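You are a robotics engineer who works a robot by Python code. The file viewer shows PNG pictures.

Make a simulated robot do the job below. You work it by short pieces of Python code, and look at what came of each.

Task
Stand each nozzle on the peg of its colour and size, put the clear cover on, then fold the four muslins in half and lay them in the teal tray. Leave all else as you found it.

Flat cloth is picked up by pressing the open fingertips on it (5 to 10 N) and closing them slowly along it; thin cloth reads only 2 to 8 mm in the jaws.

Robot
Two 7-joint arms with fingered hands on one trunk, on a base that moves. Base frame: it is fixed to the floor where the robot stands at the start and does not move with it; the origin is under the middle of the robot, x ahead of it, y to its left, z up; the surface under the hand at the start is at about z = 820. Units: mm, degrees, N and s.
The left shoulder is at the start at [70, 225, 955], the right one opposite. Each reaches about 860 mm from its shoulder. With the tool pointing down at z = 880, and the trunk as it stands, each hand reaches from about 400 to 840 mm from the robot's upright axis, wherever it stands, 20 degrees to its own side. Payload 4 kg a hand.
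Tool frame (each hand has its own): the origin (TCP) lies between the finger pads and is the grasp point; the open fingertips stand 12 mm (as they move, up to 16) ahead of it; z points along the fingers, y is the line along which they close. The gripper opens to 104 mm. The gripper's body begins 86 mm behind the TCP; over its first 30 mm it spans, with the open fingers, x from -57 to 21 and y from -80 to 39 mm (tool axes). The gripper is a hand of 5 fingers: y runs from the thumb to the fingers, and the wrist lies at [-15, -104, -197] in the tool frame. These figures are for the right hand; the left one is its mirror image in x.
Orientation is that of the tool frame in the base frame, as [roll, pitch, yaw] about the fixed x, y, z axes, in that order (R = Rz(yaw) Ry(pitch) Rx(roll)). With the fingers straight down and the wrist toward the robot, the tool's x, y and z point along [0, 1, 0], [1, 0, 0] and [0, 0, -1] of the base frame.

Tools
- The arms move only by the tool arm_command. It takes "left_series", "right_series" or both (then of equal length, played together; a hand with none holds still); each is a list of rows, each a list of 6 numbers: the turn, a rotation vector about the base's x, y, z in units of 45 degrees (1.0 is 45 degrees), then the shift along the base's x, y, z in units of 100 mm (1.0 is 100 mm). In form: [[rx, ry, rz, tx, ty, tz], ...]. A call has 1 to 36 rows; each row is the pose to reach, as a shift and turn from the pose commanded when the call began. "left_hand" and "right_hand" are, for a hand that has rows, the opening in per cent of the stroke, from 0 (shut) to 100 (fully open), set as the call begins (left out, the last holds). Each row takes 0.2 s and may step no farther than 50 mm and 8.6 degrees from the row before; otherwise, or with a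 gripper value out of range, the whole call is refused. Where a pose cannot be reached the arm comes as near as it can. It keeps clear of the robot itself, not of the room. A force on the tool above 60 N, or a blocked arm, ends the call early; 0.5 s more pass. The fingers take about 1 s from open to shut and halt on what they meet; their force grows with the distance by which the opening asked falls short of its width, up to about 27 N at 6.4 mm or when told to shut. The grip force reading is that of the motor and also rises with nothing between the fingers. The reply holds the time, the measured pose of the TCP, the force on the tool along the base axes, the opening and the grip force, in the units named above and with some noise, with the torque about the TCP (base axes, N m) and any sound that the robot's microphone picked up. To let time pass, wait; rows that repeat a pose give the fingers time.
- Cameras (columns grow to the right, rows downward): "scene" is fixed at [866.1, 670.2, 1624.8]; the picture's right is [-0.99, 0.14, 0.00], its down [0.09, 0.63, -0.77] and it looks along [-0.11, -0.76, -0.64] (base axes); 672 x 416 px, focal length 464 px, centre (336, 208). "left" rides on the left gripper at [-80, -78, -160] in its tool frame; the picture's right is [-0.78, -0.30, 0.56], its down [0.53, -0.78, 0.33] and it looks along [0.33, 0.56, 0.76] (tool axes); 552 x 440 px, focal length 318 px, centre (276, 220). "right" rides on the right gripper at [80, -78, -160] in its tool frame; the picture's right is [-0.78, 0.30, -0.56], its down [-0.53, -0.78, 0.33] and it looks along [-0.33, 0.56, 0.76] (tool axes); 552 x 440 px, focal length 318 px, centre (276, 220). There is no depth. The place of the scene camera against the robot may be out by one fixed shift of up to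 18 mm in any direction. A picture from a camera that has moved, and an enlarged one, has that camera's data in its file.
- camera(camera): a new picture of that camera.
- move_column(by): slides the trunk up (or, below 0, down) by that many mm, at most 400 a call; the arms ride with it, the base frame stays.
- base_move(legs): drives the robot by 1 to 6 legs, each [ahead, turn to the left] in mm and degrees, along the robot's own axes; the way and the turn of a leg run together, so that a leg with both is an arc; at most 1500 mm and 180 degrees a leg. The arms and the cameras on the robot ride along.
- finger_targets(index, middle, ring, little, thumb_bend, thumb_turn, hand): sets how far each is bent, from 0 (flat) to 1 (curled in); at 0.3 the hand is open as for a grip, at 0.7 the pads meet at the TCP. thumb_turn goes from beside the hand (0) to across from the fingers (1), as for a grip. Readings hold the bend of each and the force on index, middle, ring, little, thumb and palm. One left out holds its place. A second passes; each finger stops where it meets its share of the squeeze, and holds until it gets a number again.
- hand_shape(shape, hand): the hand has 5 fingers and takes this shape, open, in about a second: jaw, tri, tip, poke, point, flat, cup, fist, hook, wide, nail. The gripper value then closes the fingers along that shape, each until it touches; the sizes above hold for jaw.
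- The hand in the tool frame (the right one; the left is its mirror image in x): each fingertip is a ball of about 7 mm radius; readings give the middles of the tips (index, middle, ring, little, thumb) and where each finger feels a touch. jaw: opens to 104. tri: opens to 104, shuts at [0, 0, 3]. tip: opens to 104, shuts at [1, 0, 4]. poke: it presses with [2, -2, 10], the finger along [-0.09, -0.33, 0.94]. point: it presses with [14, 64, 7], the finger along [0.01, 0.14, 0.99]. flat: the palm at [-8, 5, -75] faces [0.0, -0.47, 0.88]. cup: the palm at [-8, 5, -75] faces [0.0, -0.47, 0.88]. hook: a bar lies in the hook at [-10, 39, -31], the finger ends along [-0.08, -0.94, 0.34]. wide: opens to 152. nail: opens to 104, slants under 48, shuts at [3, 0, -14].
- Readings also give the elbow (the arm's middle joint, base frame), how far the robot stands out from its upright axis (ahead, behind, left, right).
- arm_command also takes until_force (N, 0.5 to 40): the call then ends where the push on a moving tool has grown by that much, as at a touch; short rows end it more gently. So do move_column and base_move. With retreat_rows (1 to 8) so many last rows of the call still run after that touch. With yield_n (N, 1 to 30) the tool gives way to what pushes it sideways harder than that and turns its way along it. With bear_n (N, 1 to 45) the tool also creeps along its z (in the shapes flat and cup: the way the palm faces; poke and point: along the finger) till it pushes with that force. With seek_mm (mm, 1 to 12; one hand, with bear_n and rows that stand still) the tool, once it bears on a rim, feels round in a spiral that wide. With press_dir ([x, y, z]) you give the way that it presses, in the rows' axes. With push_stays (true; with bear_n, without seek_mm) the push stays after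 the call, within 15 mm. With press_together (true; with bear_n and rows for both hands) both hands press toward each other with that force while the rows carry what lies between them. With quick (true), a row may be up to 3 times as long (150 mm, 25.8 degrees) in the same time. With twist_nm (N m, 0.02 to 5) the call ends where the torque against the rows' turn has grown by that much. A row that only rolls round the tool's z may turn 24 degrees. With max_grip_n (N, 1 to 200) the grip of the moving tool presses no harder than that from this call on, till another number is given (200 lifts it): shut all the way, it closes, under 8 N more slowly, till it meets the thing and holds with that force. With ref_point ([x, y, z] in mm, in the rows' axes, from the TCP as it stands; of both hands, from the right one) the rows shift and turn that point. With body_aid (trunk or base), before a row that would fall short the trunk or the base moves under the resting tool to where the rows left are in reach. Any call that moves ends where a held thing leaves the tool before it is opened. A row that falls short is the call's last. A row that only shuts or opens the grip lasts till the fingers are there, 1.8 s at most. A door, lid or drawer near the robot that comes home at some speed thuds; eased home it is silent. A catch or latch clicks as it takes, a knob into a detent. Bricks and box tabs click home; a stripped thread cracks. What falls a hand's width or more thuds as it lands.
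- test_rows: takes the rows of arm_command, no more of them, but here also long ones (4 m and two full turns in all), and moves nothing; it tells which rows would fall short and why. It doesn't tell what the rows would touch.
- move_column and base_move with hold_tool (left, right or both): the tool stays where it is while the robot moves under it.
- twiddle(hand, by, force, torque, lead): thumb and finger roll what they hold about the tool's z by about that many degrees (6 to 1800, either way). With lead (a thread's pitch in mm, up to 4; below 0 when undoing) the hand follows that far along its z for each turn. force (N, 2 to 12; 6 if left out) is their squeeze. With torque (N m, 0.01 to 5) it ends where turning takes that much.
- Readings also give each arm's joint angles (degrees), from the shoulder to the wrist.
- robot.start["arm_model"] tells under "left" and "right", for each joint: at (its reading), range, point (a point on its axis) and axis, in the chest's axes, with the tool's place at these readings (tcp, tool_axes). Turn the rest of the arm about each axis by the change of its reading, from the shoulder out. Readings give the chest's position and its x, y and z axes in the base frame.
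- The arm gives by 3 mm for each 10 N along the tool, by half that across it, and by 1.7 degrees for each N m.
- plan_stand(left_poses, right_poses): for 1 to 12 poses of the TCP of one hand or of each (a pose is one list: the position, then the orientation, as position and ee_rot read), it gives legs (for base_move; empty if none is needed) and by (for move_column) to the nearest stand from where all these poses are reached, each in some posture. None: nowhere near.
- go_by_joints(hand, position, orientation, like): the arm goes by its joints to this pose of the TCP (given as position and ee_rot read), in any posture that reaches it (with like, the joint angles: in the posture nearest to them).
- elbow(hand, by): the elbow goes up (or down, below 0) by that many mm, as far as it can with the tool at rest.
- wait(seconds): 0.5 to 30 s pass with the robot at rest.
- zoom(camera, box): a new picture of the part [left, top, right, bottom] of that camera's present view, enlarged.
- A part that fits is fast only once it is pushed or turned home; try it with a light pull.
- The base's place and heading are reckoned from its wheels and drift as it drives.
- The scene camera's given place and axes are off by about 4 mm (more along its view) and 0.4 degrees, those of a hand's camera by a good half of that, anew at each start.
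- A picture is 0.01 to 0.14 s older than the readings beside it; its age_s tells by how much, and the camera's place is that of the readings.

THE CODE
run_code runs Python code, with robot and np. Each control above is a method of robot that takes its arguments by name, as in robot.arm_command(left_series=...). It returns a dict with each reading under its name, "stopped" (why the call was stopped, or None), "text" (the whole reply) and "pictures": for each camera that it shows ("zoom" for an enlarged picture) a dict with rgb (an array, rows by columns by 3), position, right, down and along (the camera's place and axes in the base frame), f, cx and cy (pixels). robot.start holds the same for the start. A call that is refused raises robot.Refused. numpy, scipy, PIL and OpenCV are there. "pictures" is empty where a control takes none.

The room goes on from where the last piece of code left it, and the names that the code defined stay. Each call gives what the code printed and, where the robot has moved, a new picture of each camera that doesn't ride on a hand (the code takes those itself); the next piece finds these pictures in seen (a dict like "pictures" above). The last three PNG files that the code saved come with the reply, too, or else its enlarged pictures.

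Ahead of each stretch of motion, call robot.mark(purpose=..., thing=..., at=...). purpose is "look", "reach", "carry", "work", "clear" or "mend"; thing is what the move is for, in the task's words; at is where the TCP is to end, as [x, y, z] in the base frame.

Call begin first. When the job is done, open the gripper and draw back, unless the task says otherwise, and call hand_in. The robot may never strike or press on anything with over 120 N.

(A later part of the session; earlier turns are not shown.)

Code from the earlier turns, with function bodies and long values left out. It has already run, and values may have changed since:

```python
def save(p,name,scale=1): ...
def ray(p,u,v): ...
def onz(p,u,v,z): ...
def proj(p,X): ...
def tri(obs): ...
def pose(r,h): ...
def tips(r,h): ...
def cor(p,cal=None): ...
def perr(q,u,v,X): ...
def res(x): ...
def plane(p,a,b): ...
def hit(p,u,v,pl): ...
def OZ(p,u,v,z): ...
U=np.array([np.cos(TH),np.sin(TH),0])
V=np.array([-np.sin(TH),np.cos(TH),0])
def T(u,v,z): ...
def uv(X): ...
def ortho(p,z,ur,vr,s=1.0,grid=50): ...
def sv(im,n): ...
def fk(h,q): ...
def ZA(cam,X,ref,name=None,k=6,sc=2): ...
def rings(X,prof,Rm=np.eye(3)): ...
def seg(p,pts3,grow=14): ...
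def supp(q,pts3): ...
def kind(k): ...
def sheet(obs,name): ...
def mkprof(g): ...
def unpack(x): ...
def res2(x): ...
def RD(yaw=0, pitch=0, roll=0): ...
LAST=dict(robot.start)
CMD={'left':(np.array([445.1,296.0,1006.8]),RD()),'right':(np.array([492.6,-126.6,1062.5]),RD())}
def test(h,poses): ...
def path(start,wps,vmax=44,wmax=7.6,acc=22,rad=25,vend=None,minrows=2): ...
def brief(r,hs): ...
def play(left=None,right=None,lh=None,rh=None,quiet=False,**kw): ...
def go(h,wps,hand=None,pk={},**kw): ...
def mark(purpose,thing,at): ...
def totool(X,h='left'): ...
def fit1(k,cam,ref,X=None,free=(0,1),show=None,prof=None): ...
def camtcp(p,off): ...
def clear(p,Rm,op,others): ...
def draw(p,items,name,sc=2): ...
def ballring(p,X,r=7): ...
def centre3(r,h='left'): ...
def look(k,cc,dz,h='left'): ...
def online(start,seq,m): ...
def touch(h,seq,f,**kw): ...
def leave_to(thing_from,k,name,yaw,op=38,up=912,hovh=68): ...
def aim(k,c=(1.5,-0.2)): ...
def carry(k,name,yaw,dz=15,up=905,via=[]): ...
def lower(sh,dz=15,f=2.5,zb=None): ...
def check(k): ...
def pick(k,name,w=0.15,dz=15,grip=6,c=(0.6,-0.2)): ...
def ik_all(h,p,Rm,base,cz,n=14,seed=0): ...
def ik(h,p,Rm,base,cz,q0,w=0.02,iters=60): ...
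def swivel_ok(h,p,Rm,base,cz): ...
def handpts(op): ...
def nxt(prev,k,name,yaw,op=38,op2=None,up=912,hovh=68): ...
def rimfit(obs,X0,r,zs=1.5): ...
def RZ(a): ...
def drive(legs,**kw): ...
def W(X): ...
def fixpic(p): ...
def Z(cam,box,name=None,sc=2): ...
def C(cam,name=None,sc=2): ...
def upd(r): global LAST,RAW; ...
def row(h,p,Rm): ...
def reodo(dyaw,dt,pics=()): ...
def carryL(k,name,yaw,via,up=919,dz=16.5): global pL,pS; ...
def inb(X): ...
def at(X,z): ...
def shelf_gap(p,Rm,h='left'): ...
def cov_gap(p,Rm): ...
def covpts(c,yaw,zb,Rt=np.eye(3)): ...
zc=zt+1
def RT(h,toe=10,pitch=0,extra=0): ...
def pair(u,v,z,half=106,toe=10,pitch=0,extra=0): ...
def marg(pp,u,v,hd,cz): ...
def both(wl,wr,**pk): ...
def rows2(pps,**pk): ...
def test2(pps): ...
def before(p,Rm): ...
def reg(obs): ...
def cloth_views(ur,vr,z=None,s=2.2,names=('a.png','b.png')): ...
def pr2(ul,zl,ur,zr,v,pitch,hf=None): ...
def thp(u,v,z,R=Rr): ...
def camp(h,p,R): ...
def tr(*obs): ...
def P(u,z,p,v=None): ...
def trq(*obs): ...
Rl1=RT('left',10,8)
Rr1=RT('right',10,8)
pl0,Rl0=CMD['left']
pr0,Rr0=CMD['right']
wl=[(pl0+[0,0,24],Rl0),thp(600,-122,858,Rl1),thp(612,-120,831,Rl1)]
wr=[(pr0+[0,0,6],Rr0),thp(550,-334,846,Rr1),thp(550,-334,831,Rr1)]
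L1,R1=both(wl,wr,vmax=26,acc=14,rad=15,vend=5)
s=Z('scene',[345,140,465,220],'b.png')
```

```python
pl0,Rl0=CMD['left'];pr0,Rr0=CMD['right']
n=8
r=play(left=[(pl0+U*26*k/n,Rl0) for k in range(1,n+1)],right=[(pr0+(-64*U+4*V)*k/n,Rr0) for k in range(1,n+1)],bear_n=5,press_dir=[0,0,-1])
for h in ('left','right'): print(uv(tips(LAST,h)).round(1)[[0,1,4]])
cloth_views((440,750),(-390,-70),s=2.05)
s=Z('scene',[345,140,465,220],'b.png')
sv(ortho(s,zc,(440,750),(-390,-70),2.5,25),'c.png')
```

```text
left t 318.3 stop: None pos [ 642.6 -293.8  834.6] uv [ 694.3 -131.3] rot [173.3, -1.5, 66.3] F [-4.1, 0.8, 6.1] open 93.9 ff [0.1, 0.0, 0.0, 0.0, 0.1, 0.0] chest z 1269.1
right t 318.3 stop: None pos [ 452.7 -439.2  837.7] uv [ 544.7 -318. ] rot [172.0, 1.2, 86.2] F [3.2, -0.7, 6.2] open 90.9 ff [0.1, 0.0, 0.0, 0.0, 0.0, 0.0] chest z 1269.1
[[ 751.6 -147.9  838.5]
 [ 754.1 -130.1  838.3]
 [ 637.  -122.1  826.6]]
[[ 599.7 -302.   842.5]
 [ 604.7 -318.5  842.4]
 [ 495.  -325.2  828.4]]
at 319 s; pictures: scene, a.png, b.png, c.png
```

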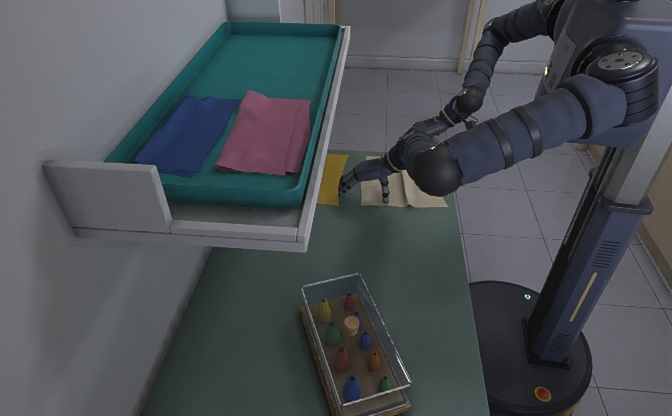

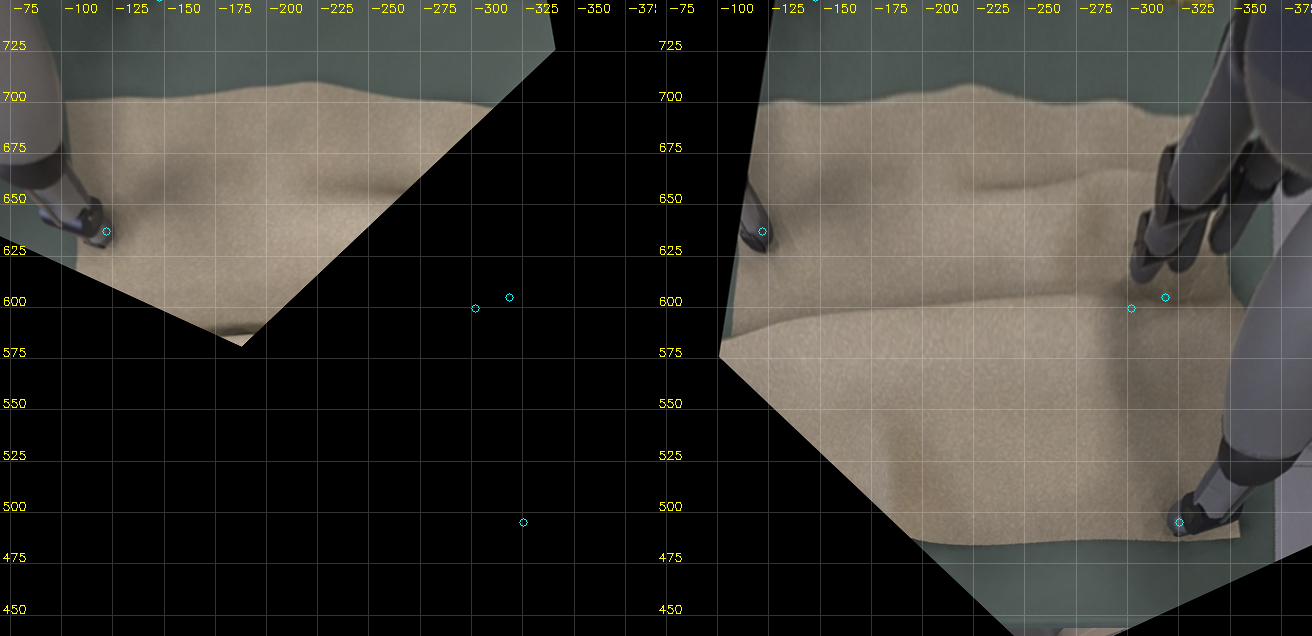

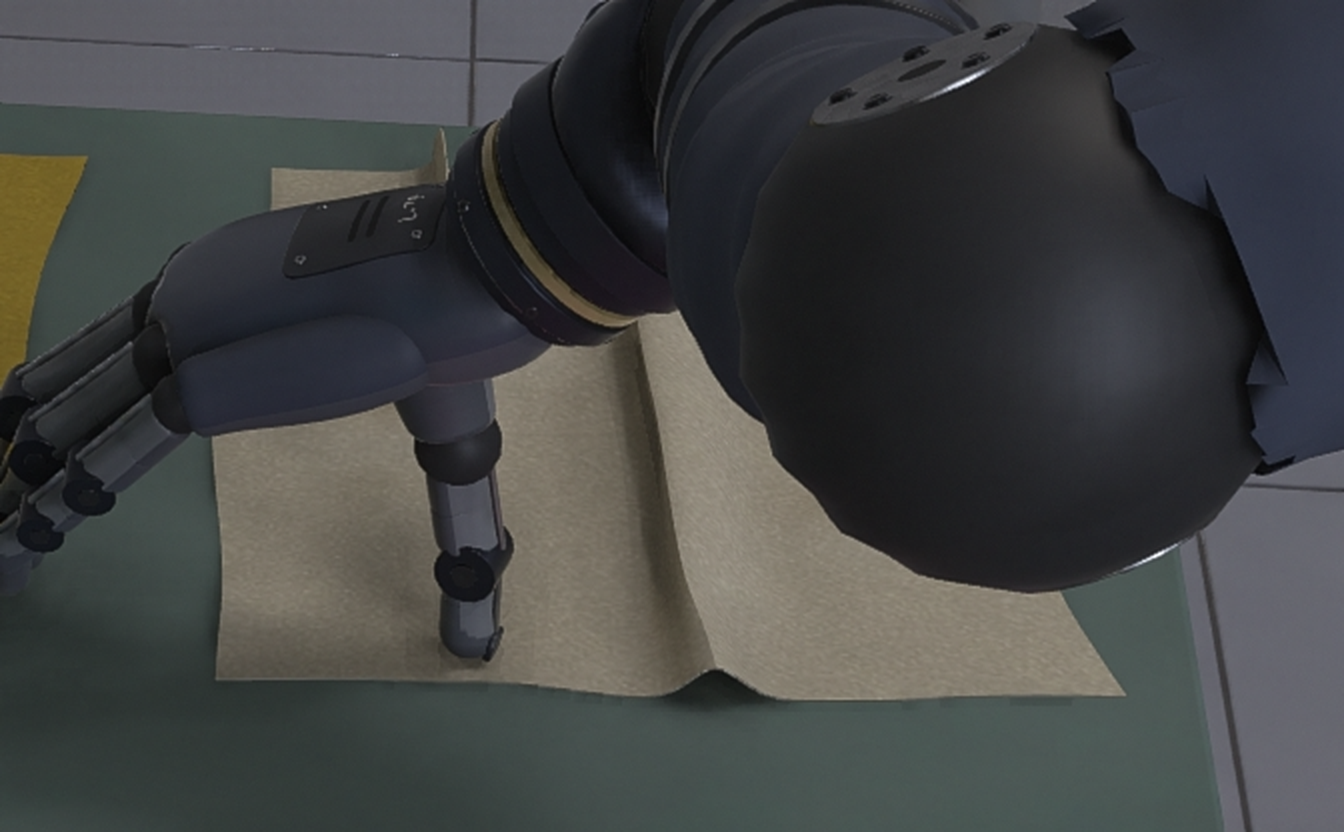

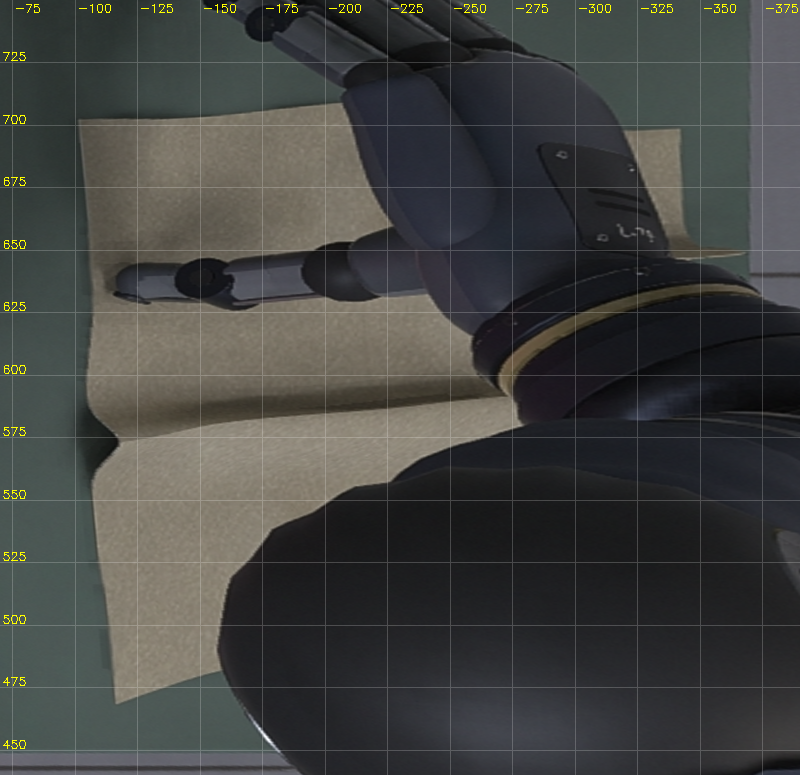

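```python
pl0,Rl0=CMD['left'];pr0,Rr0=CMD['right']
Rr1=RT('right',10,14)
mark('mend','cream muslin',thp(612,-333,829,Rr1)[0])
r=go('right',[(pr0+[0,0,28]+8*U,Rr0),thp(622,-333,858,Rr1),thp(636,-333,831,Rr1)],pk=dict(vmax=34,acc=16,rad=18,vend=5))
r=play(right=[CMD['right']]*3,bear_n=5,press_dir=[0,0,-1])
for h in ('left','right'): print(uv(tips(LAST,h)).round(1)[[0,1,4]])
pl0,Rl0=CMD['left'];pr0,Rr0=CMD['right']
n=5
r=play(left=[(pl0-U*32*k/n,Rl0) for k in range(1,n+1)],right=[(pr0-U*28*k/n,Rr0) for k in range(1,n+1)],bear_n=5,press_dir=[0,0,-1])
for h in ('left','right'): print(uv(tips(LAST,h)).round(1)[[0,1,4]])
cloth_views((440,750),(-390,-70),s=2.05)
s=Z('scene',[345,140,465,220],'b.png')
sv(ortho(s,zc,(440,750),(-390,-70),2.5,25),'c.png')
```

```text
!! off by right [-2.6  0.2 -2. ]
right t 321.3 stop: None pos [ 592.8 -479.   845.2] uv [ 690.3 -323. ] rot [166.3, 2.6, 85.6] F [-1.0, -0.7, 0.1] open 96.8 ff [0.0, 0.0, 0.0, 0.0, 0.1, 0.1] chest z 1268.0
right t 322.2 stop: None pos [ 593.4 -477.   843. ] uv [ 690.4 -321. ] rot [166.4, 2.4, 85.6] F [0.7, -0.1, 3.6] open 96.8 ff [0.0, 0.0, 0.1, 0.1, 0.0, 0.0] chest z 1268.1
[[ 752.2 -146.9  839.6]
 [ 754.7 -129.1  839.4]
 [ 639.  -120.2  827.4]]
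[[ 744.7 -305.4  853.2]
 [ 749.6 -321.9  853.6]
 [ 634.3 -331.2  828.3]]
left t 323.7 stop: None pos [ 616.5 -285.4  836.6] uv [ 666.9 -129.4] rot [172.8, -1.7, 66.1] F [4.6, 0.3, 6.4] open 93.1 ff [0.0, 0.0, 0.1, 0.0, 2.0, 0.1] chest z 1268.8
right t 323.7 stop: None pos [ 567.3 -473.1  843.5] uv [ 664.1 -323.4] rot [166.4, 2.7, 85.6] F [3.0, -2.0, 5.9] open 92.2 ff [0.0, 0.0, 0.1, 0.1, 0.3, 0.1] chest z 1268.8
[[ 724.2 -146.2  841. ]
 [ 726.7 -128.4  840.8]
 [ 618.4 -121.9  827. ]]
[[ 718.4 -307.8  853.7]
 [ 723.3 -324.3  854.2]
 [ 617.  -332.6  828.1]]
at 324 s; pictures: scene, a.png, b.png, c.png
```

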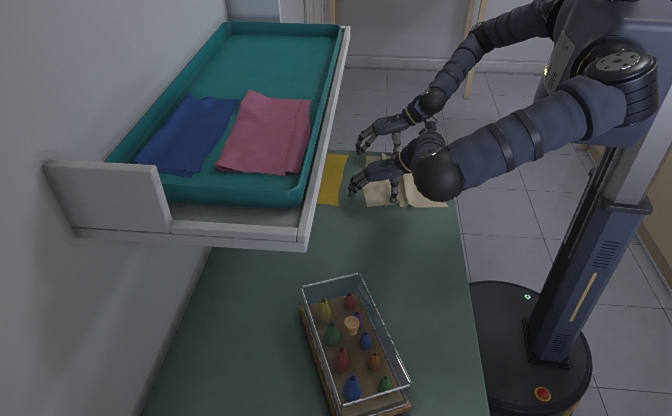

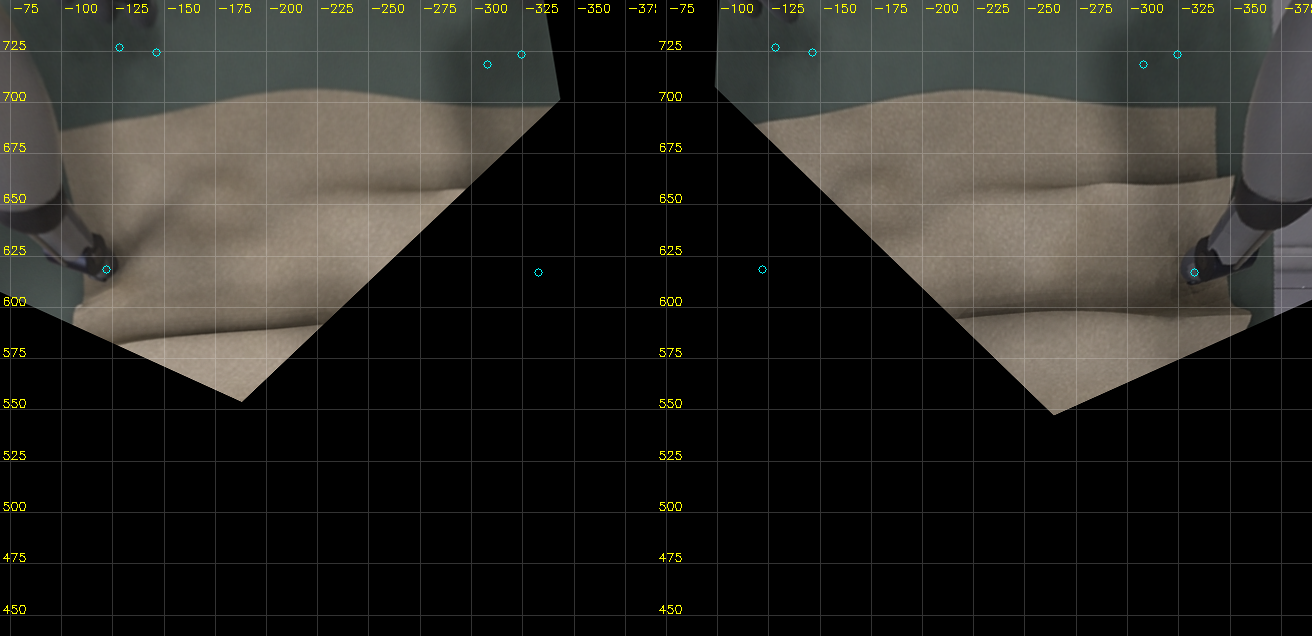

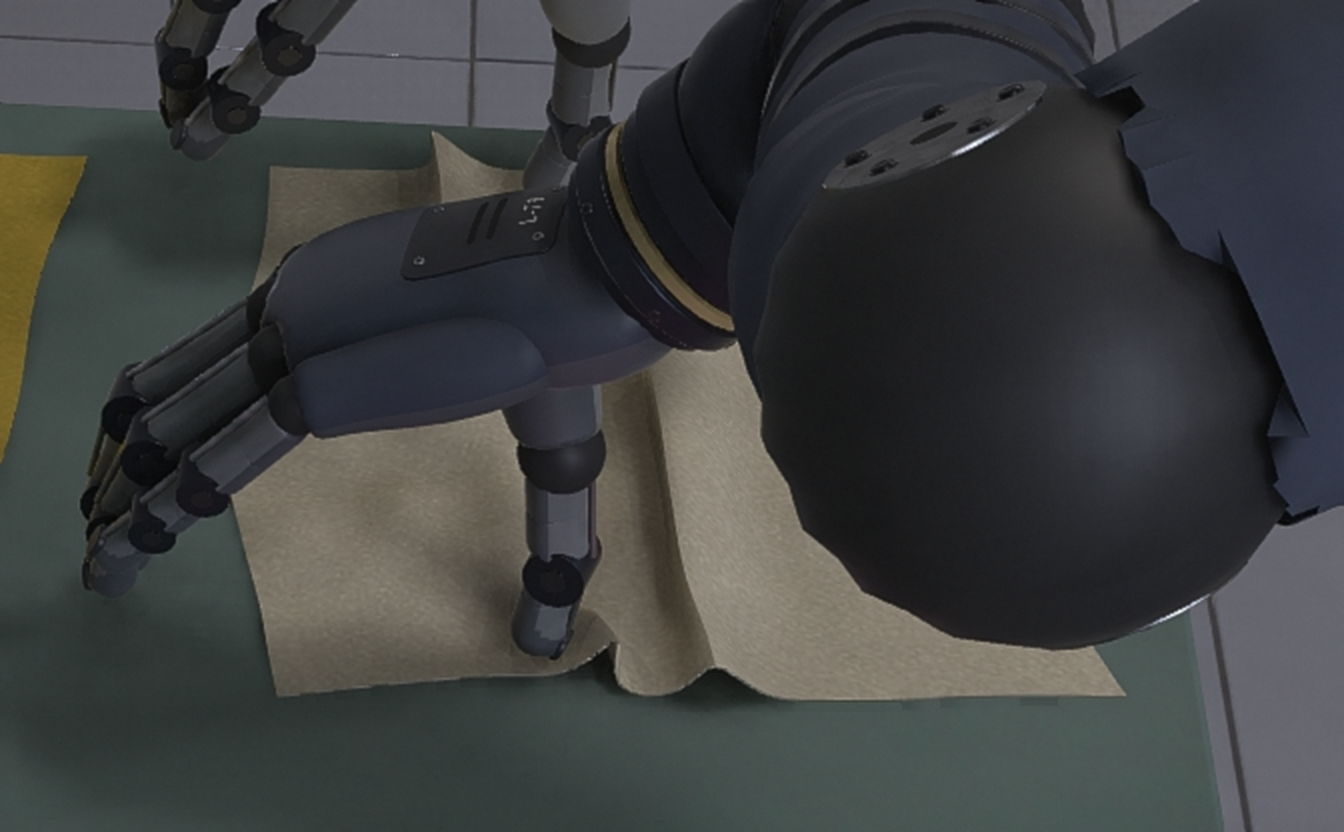

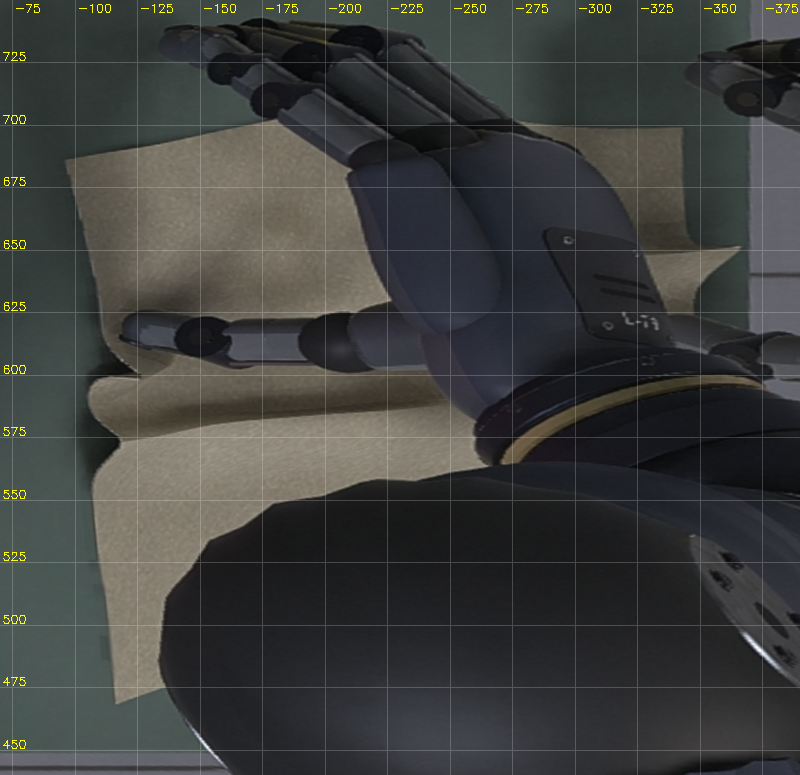

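```python
pr0,Rr0=CMD['right'];Rr1=RT('right',10,12)
mark('mend','cream muslin',thp(706,-328,829,Rr1)[0])
r=go('right',[(pr0+[0,0,26]+4*U,Rr0),thp(668,-327,856,Rr1),thp(674,-327,831,Rr1)],pk=dict(vmax=34,acc=16,rad=18,vend=5))
p0,R0_=CMD['right']
r=play(right=[(p0,R0_)]*3+[(p0+U*36*k/5,R0_) for k in range(1,6)],bear_n=5.5,press_dir=[0,0,-1])
print(uv(tips(LAST,'right')).round(1)[4])
pl0,Rl0=CMD['left'];pr0,Rr0=CMD['right']
Rl1=RT('left',10,12)
wl=[(pl0+[0,0,26],Rl0),thp(556,-124,856,Rl1),thp(546,-125,838,Rl1)]
wr=[(pr0+[0,0,26],Rr0),thp(570,-335,856,Rr1),thp(560,-335,838,Rr1)]
L1,R1=both(wl,wr,vmax=40,acc=16,rad=18,vend=8)
r=play(left=L1,right=R1)
for h in ('left','right'): print(uv(tips(LAST,h)).round(1)[[0,1,4]])
cloth_views((440,750),(-390,-70),s=2.05)
s=Z('scene',[345,140,465,220],'b.png')
sv(ortho(s,zc,(440,750),(-390,-70),2.5,25),'c.png')
```

```text
!! off by right [-1.4 -0.1 -3.1]
right t 325.7 stop: None pos [ 632.8 -482.7  842.1] uv [ 730.  -317.1] rot [168.2, 2.1, 85.9] F [-0.3, -1.2, 1.5] open 96.8 ff [0.0, 0.0, 0.1, 0.1, 0.1, 0.0] chest z 1267.7
right t 327.8 stop: None pos [ 664.9 -488.4  839.8] uv [ 762.5 -314.9] rot [168.8, 2.0, 86.1] F [-3.3, 0.3, 5.4] open 95.0 ff [0.0, 0.0, 0.0, 0.1, 0.0, 0.0] chest z 1267.6
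[ 703.7 -325.7  828.2]
!! off by right [ 1.5 -3.6 -1.7]
left t 329.8 stop: None pos [ 551.8 -274.6  851.3] uv [ 601.5 -134.4] rot [168.3, -1.6, 66.4] F [-0.3, -0.7, 0.1] open 95.7 ff [0.0, 0.1, 0.0, 0.0, 0.1, 0.0] chest z 1267.6
right t 329.8 stop: None pos [ 523.2 -466.6  850.5] uv [ 619.7 -327.7] rot [167.5, 2.2, 85.9] F [1.0, -0.8, -0.3] open 101.1 ff [0.0, 0.0, 0.0, 0.0, 0.1, 0.0] chest z 1267.6
[[ 658.3 -150.9  860.3]
 [ 660.8 -133.2  860.1]
 [ 544.4 -123.7  838.4]]
[[ 674.1 -311.9  859.7]
 [ 679.1 -328.4  860. ]
 [ 563.1 -337.4  836.4]]
at 330 s; pictures: scene, a.png, b.png, c.png
```

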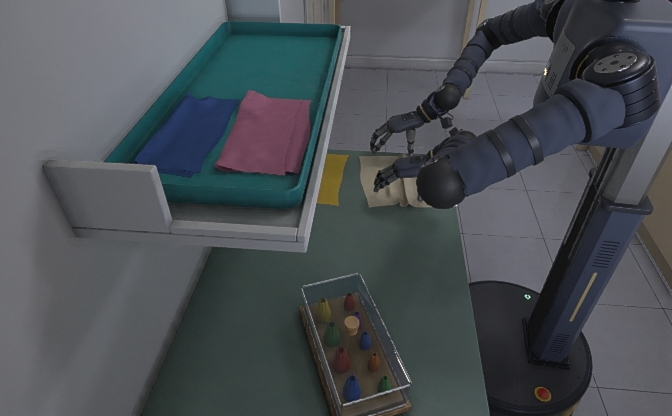

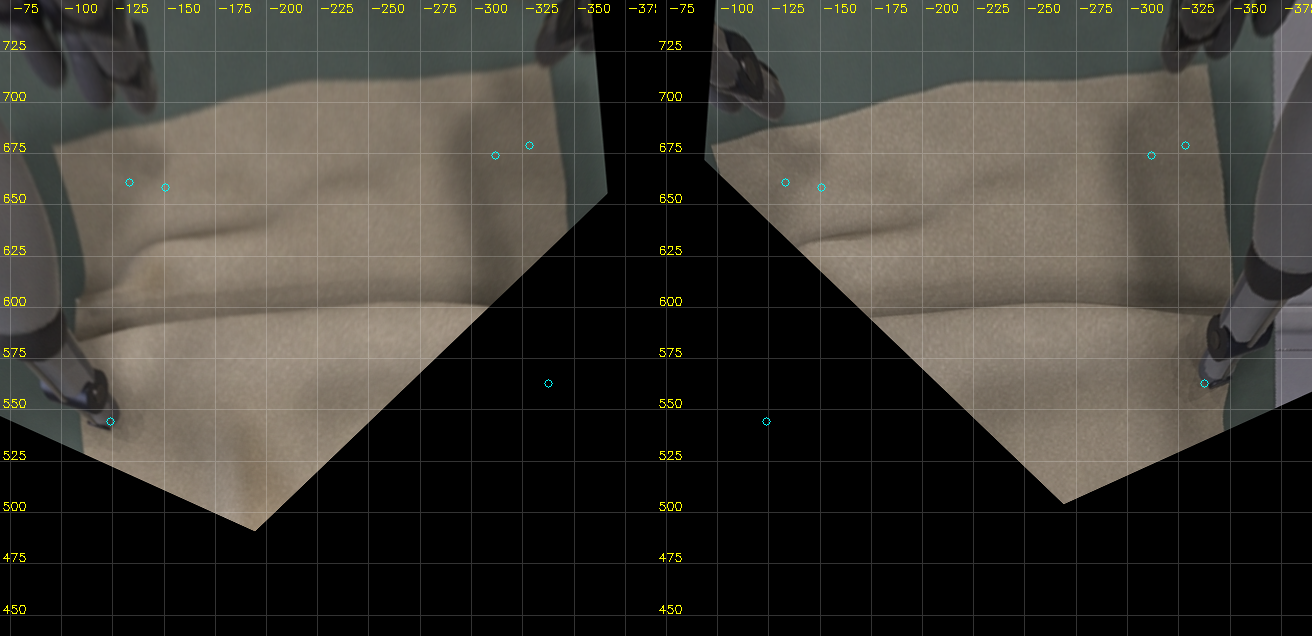

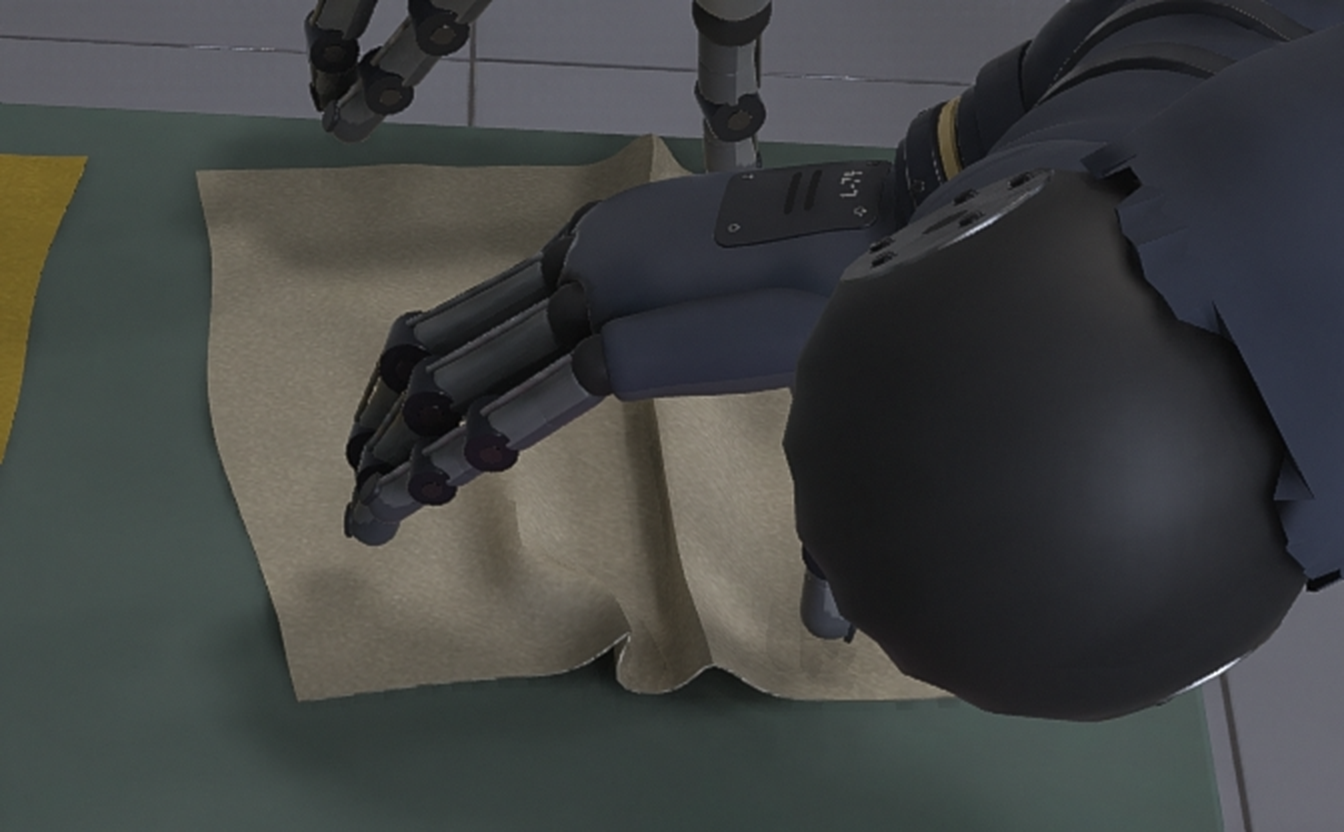

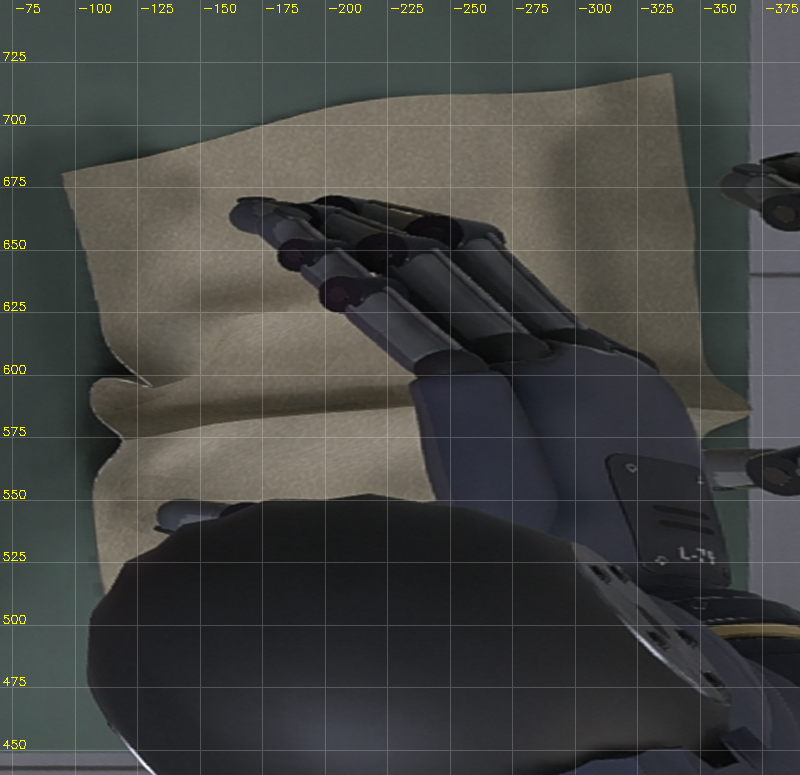

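```python
mark('work','cream muslin',thp(585,-124,829,Rl1)[0])
pl0,Rl0=CMD['left'];pr0,Rr0=CMD['right']
r=play(left=[(pl0-[0,0,8],Rl0)],right=[(pr0-[0,0,6],Rr0)],quiet=True)
pl0,Rl0=CMD['left'];pr0,Rr0=CMD['right']
n=6
r=play(left=[(pl0,Rl0)]*3+[(pl0+U*36*k/n,Rl0) for k in range(1,n+1)],right=[(pr0,Rr0)]*3+[(pr0+(U*38+3*V)*k/n,Rr0) for k in range(1,n+1)],bear_n=6,press_dir=[0,0,-1])
for h in ('left','right'): print(uv(tips(LAST,h)).round(1)[[0,1,4]])
cloth_views((440,750),(-390,-70),s=2.05)
s=Z('scene',[345,140,465,220],'b.png')
sv(ortho(s,zc,(440,750),(-390,-70),2.5,25),'c.png')
```

```text
!! off by right [ 2.2 -2.2 -2.4]
left t 333.4 stop: None pos [ 582.7 -284.2  840.3] uv [ 633.8 -136.3] rot [168.7, -1.7, 66.5] F [-2.3, 0.4, 3.6] open 93.6 ff [0.0, 0.0, 0.1, 0.0, 0.1, 0.0] chest z 1267.5
right t 333.4 stop: None pos [ 558.4 -469.4  841.1] uv [ 654.6 -322. ] rot [168.2, 2.1, 86.1] F [-4.8, 0.4, 6.9] open 101.1 ff [0.0, 0.0, 0.1, 0.0, 0.0, 0.0] chest z 1267.5
[[ 690.7 -152.8  848.9]
 [ 693.1 -135.   848.7]
 [ 577.1 -126.3  827.6]]
[[ 709.1 -306.   849.6]
 [ 714.1 -322.5  849.8]
 [ 596.  -333.   828.2]]
at 334 s; pictures: scene, a.png, b.png, c.png
```

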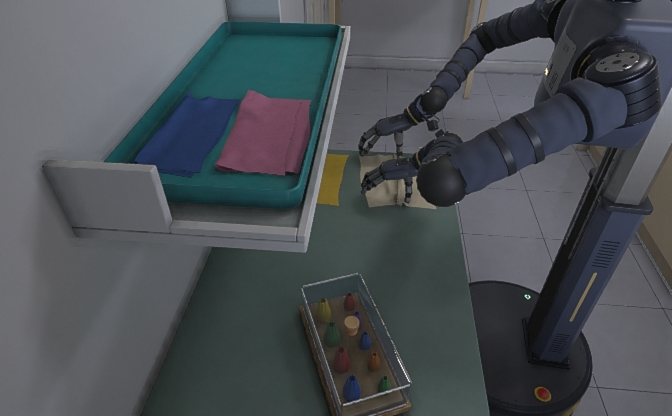

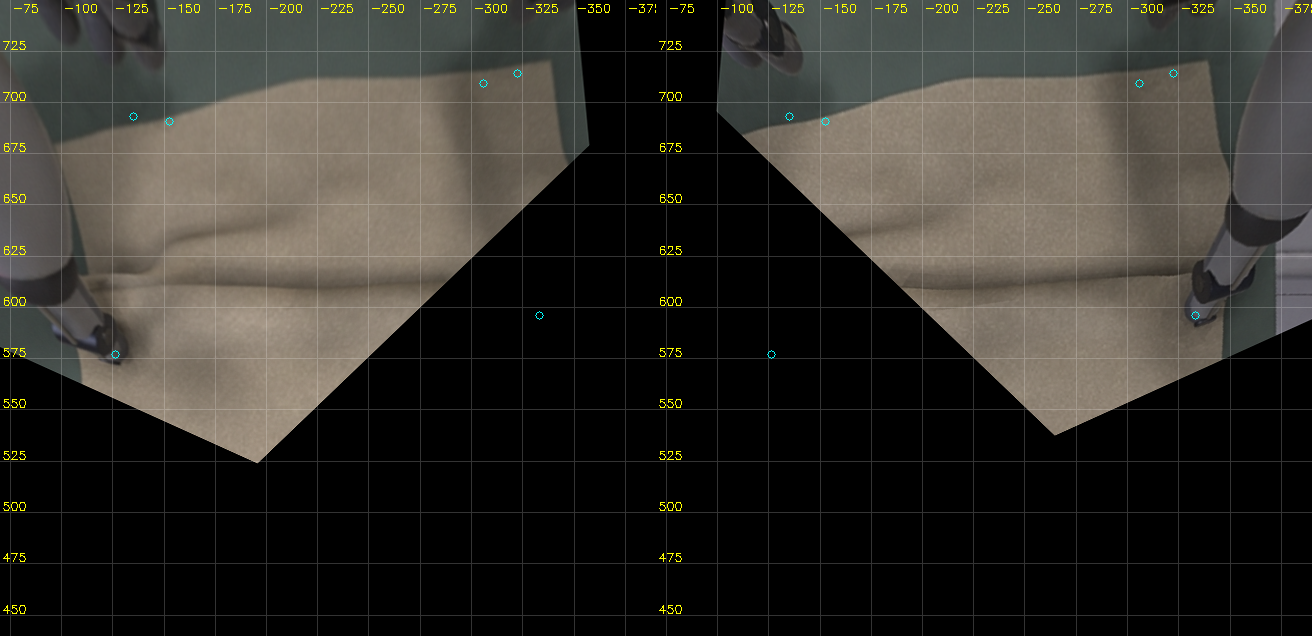

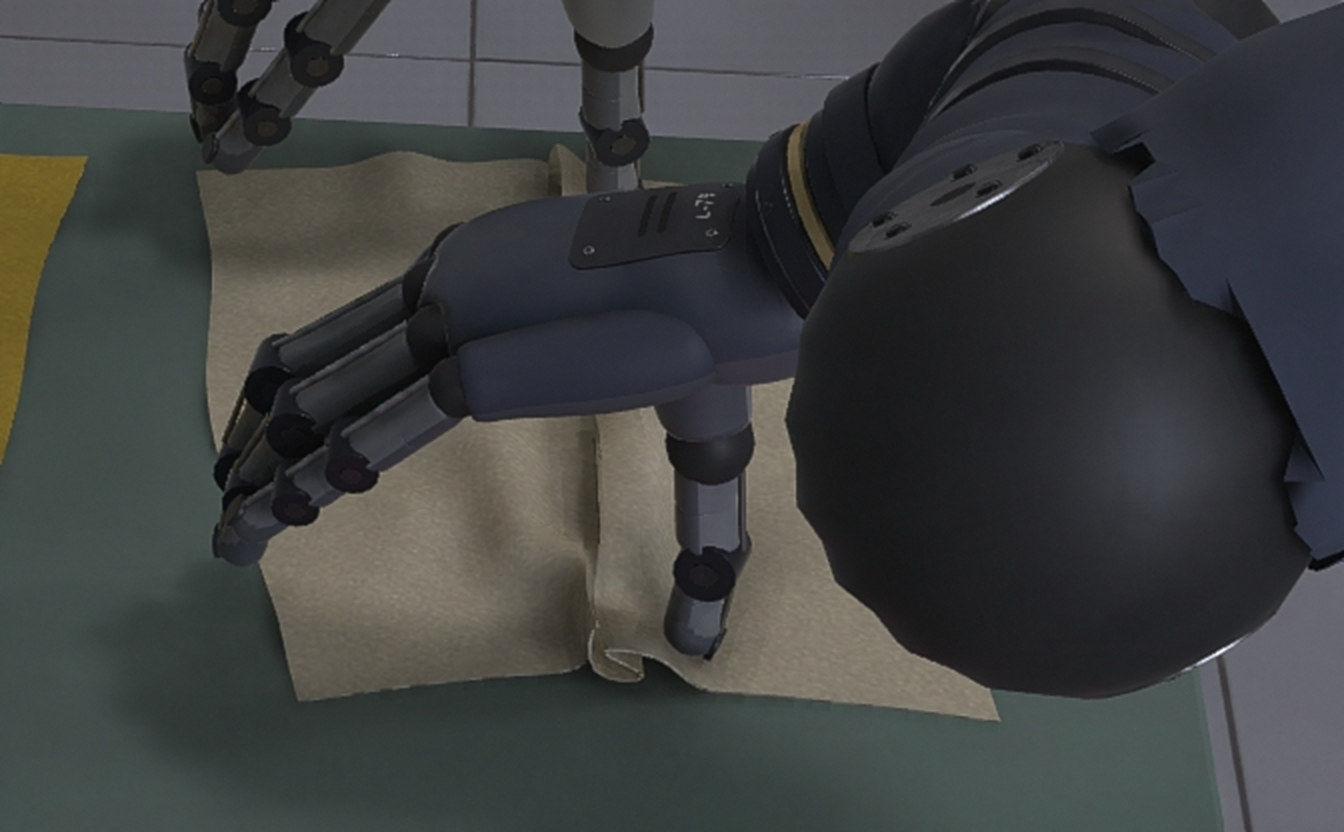

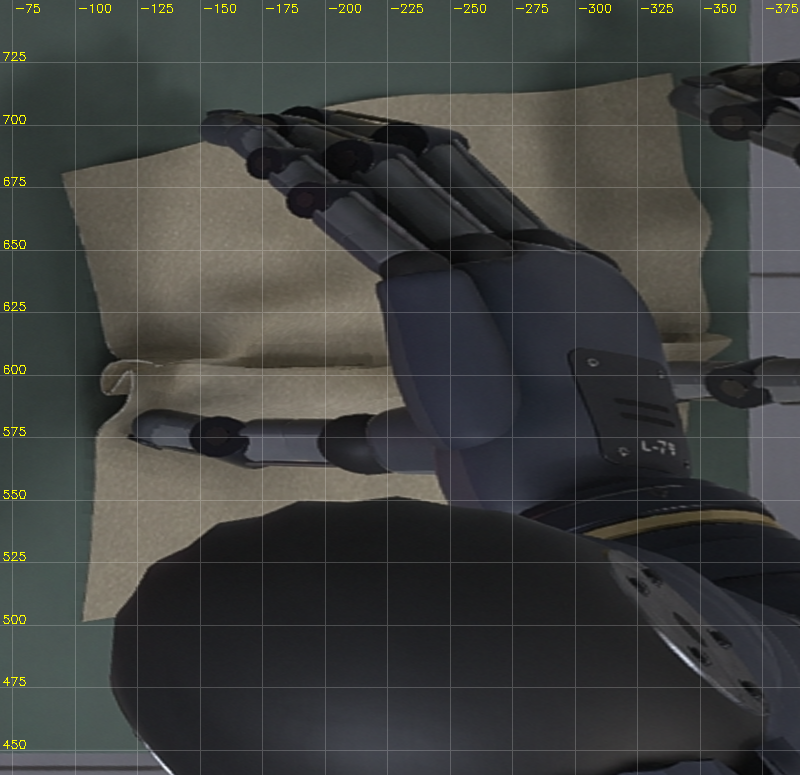

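```python
s2=Z('scene',[378,146,414,170],'a.png')
pl=C('left');pr=C('right','c.png')
z=ZA('right',T(610,-335,828),pr,'b.png',k=3.5)
```

```text
at 337 s; pictures: a.png, c.png, b.png
```

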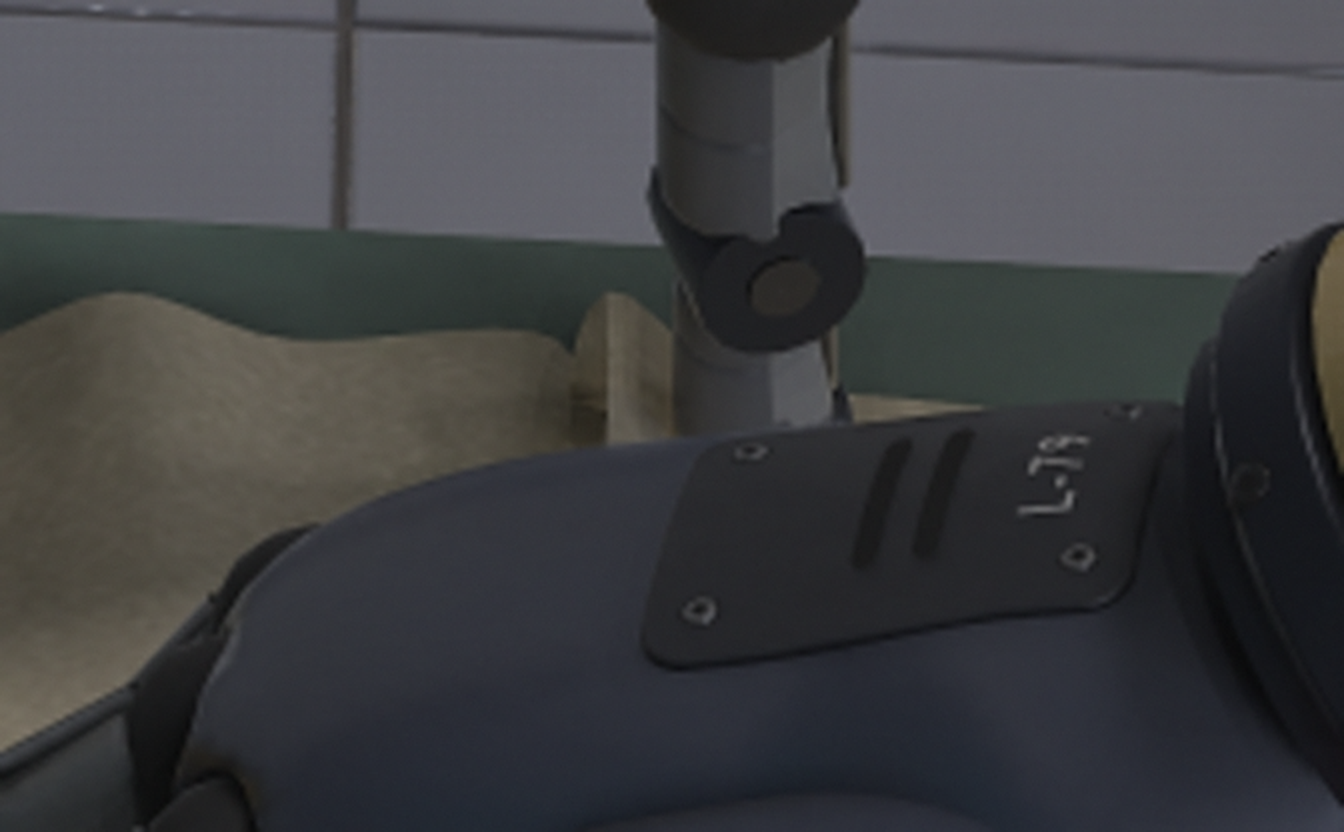

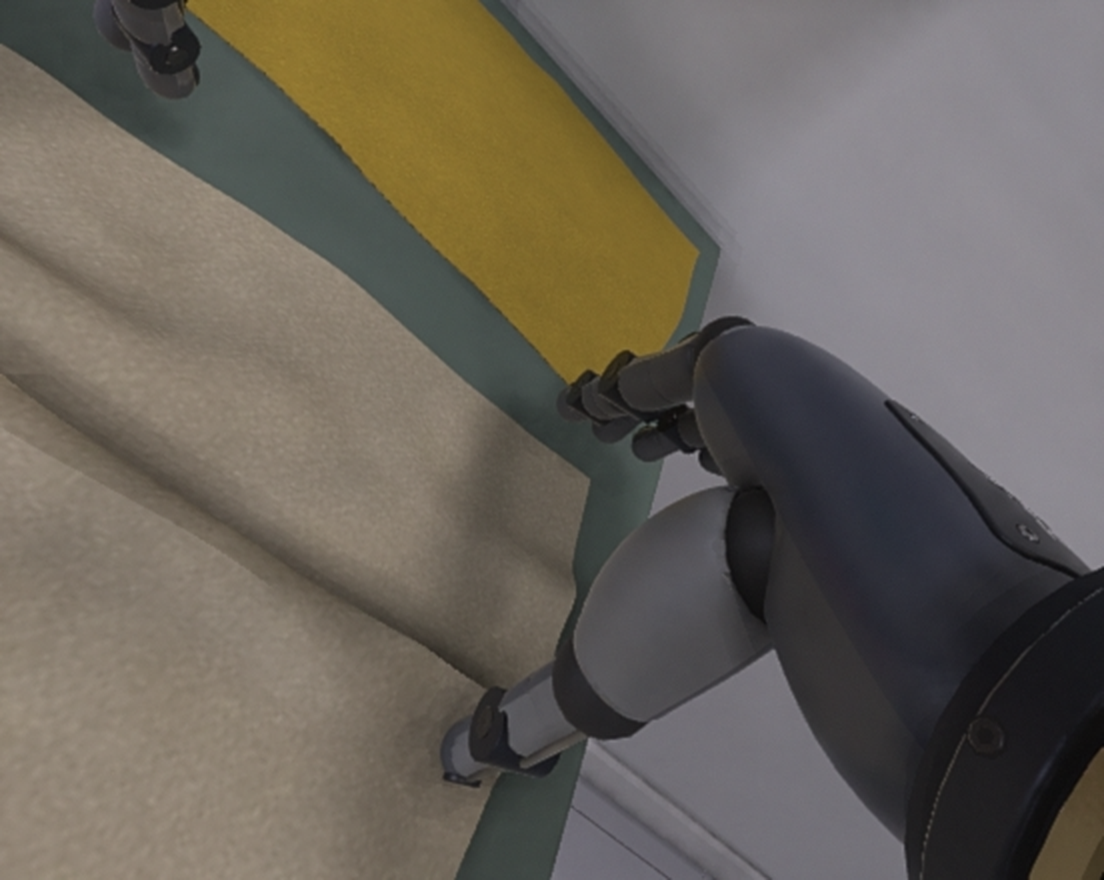

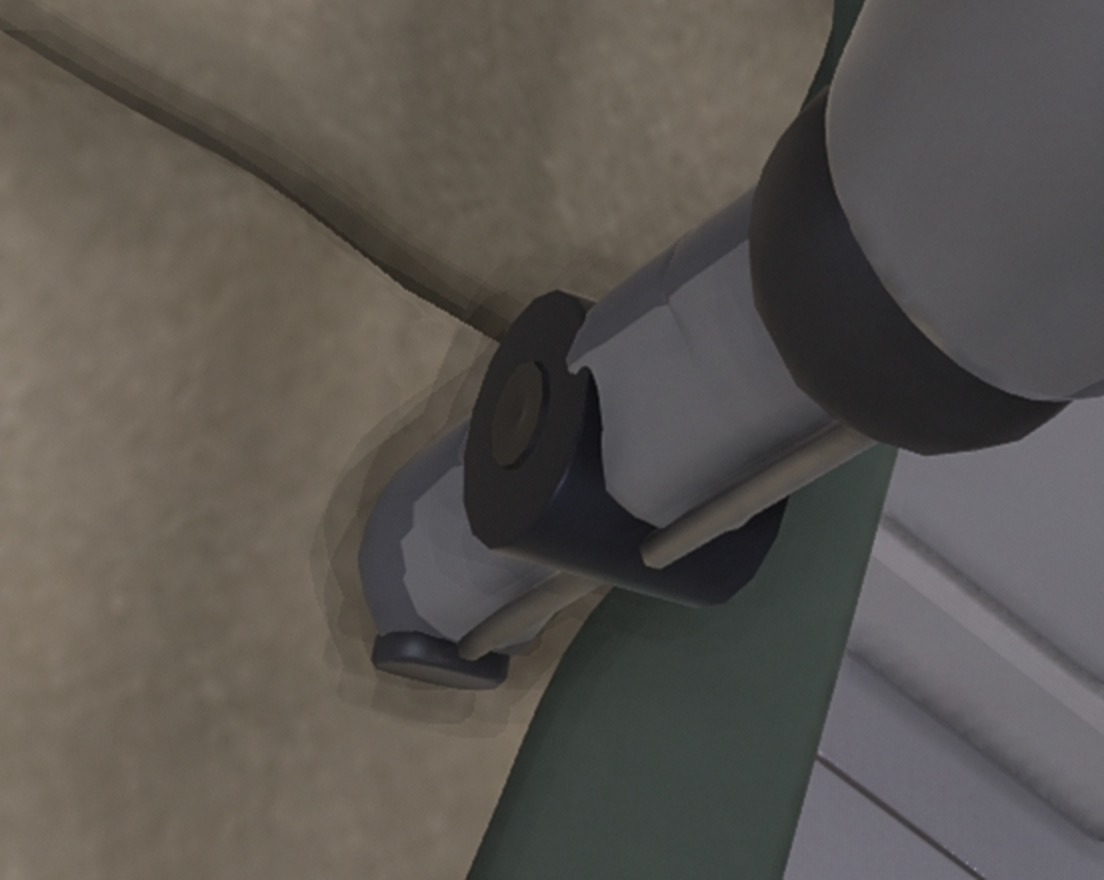

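```python
pl0,Rl0=CMD['left'];pr0,Rr0=CMD['right']
Rl1=RT('left',10,0);Rr1=RT('right',10,-4)
wl=[(pl0+[0,0,8],Rl0),(T(606,-128,846),Rl1),(T(601,-128,836),Rl1)]
wr=[(pr0+[0,0,12],Rr0),(T(632,-328,850),Rr1),(T(630,-328,837),Rr1)]
L1,R1=both(wl,wr,vmax=22,acc=12,rad=10,vend=5)
r=play(left=L1,right=R1,lh=36,rh=70)
for h in ('left','right'): print(uv(tips(LAST,h)).round(1)[[0,1,2,4]])
p0,R0_=CMD['right']
r=play(right=[(p0,R0_)]*4+[(p0-U*32*k/6,R0_) for k in range(1,7)],bear_n=7,press_dir=[0,0,-1])
for h in ('left','right'): print(uv(tips(LAST,h)).round(1)[[0,1,2,4]])
cloth_views((440,750),(-390,-70),s=2.05)
s=Z('scene',[345,140,465,220],'b.png')
sv(ortho(s,zc,(440,750),(-390,-70),2.5,25),'c.png')
```

```text
!! off by left [ 4.8  0.5 -4.1]
!! off by right [ 3.  -2.7 -1.8]
left t 340.9 stop: None pos [ 557.6 -267.7  831.9] uv [ 605.5 -126.3] rot [179.1, -0.2, 66.5] F [1.0, -0.4, 1.7] open 36.3 ff [0.0, 0.0, 0.0, 0.0, 0.0, 0.0] chest z 1269.7
right t 340.9 stop: None pos [ 536.1 -472.1  835.2] uv [ 633.6 -329.9] rot [-176.7, -0.7, 86.0] F [-0.3, 0.1, 2.1] open 73.3 ff [0.0, 0.1, 0.1, 0.0, 0.1, 0.0] chest z 1269.7
[[ 629.1 -137.1  828. ]
 [ 633.1 -120.1  828.1]
 [ 636.1 -104.4  832.3]
 [ 581.4 -122.4  828.3]]
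[[ 674.4 -316.4  828.5]
 [ 677.2 -333.3  828.7]
 [ 682.2 -348.3  832.3]
 [ 590.6 -337.3  834.5]]
right t 343.4 stop: None pos [ 507.7 -463.8  834.4] uv [ 604.  -328.7] rot [-177.8, -0.6, 86.1] F [5.3, -1.1, 5.9] open 73.5 ff [0.0, 0.0, 0.0, 0.0, 0.1, 0.1] chest z 1269.6
[[ 628.8 -138.3  829.7]
 [ 631.4 -121.5  829.6]
 [ 634.4 -105.9  833.7]
 [ 577.1 -123.5  829.7]]
[[ 645.8 -314.9  828.9]
 [ 647.2 -332.4  828.9]
 [ 652.7 -347.   832.4]
 [ 561.1 -336.1  832.9]]
at 343 s; pictures: scene, a.png, b.png, c.png
```

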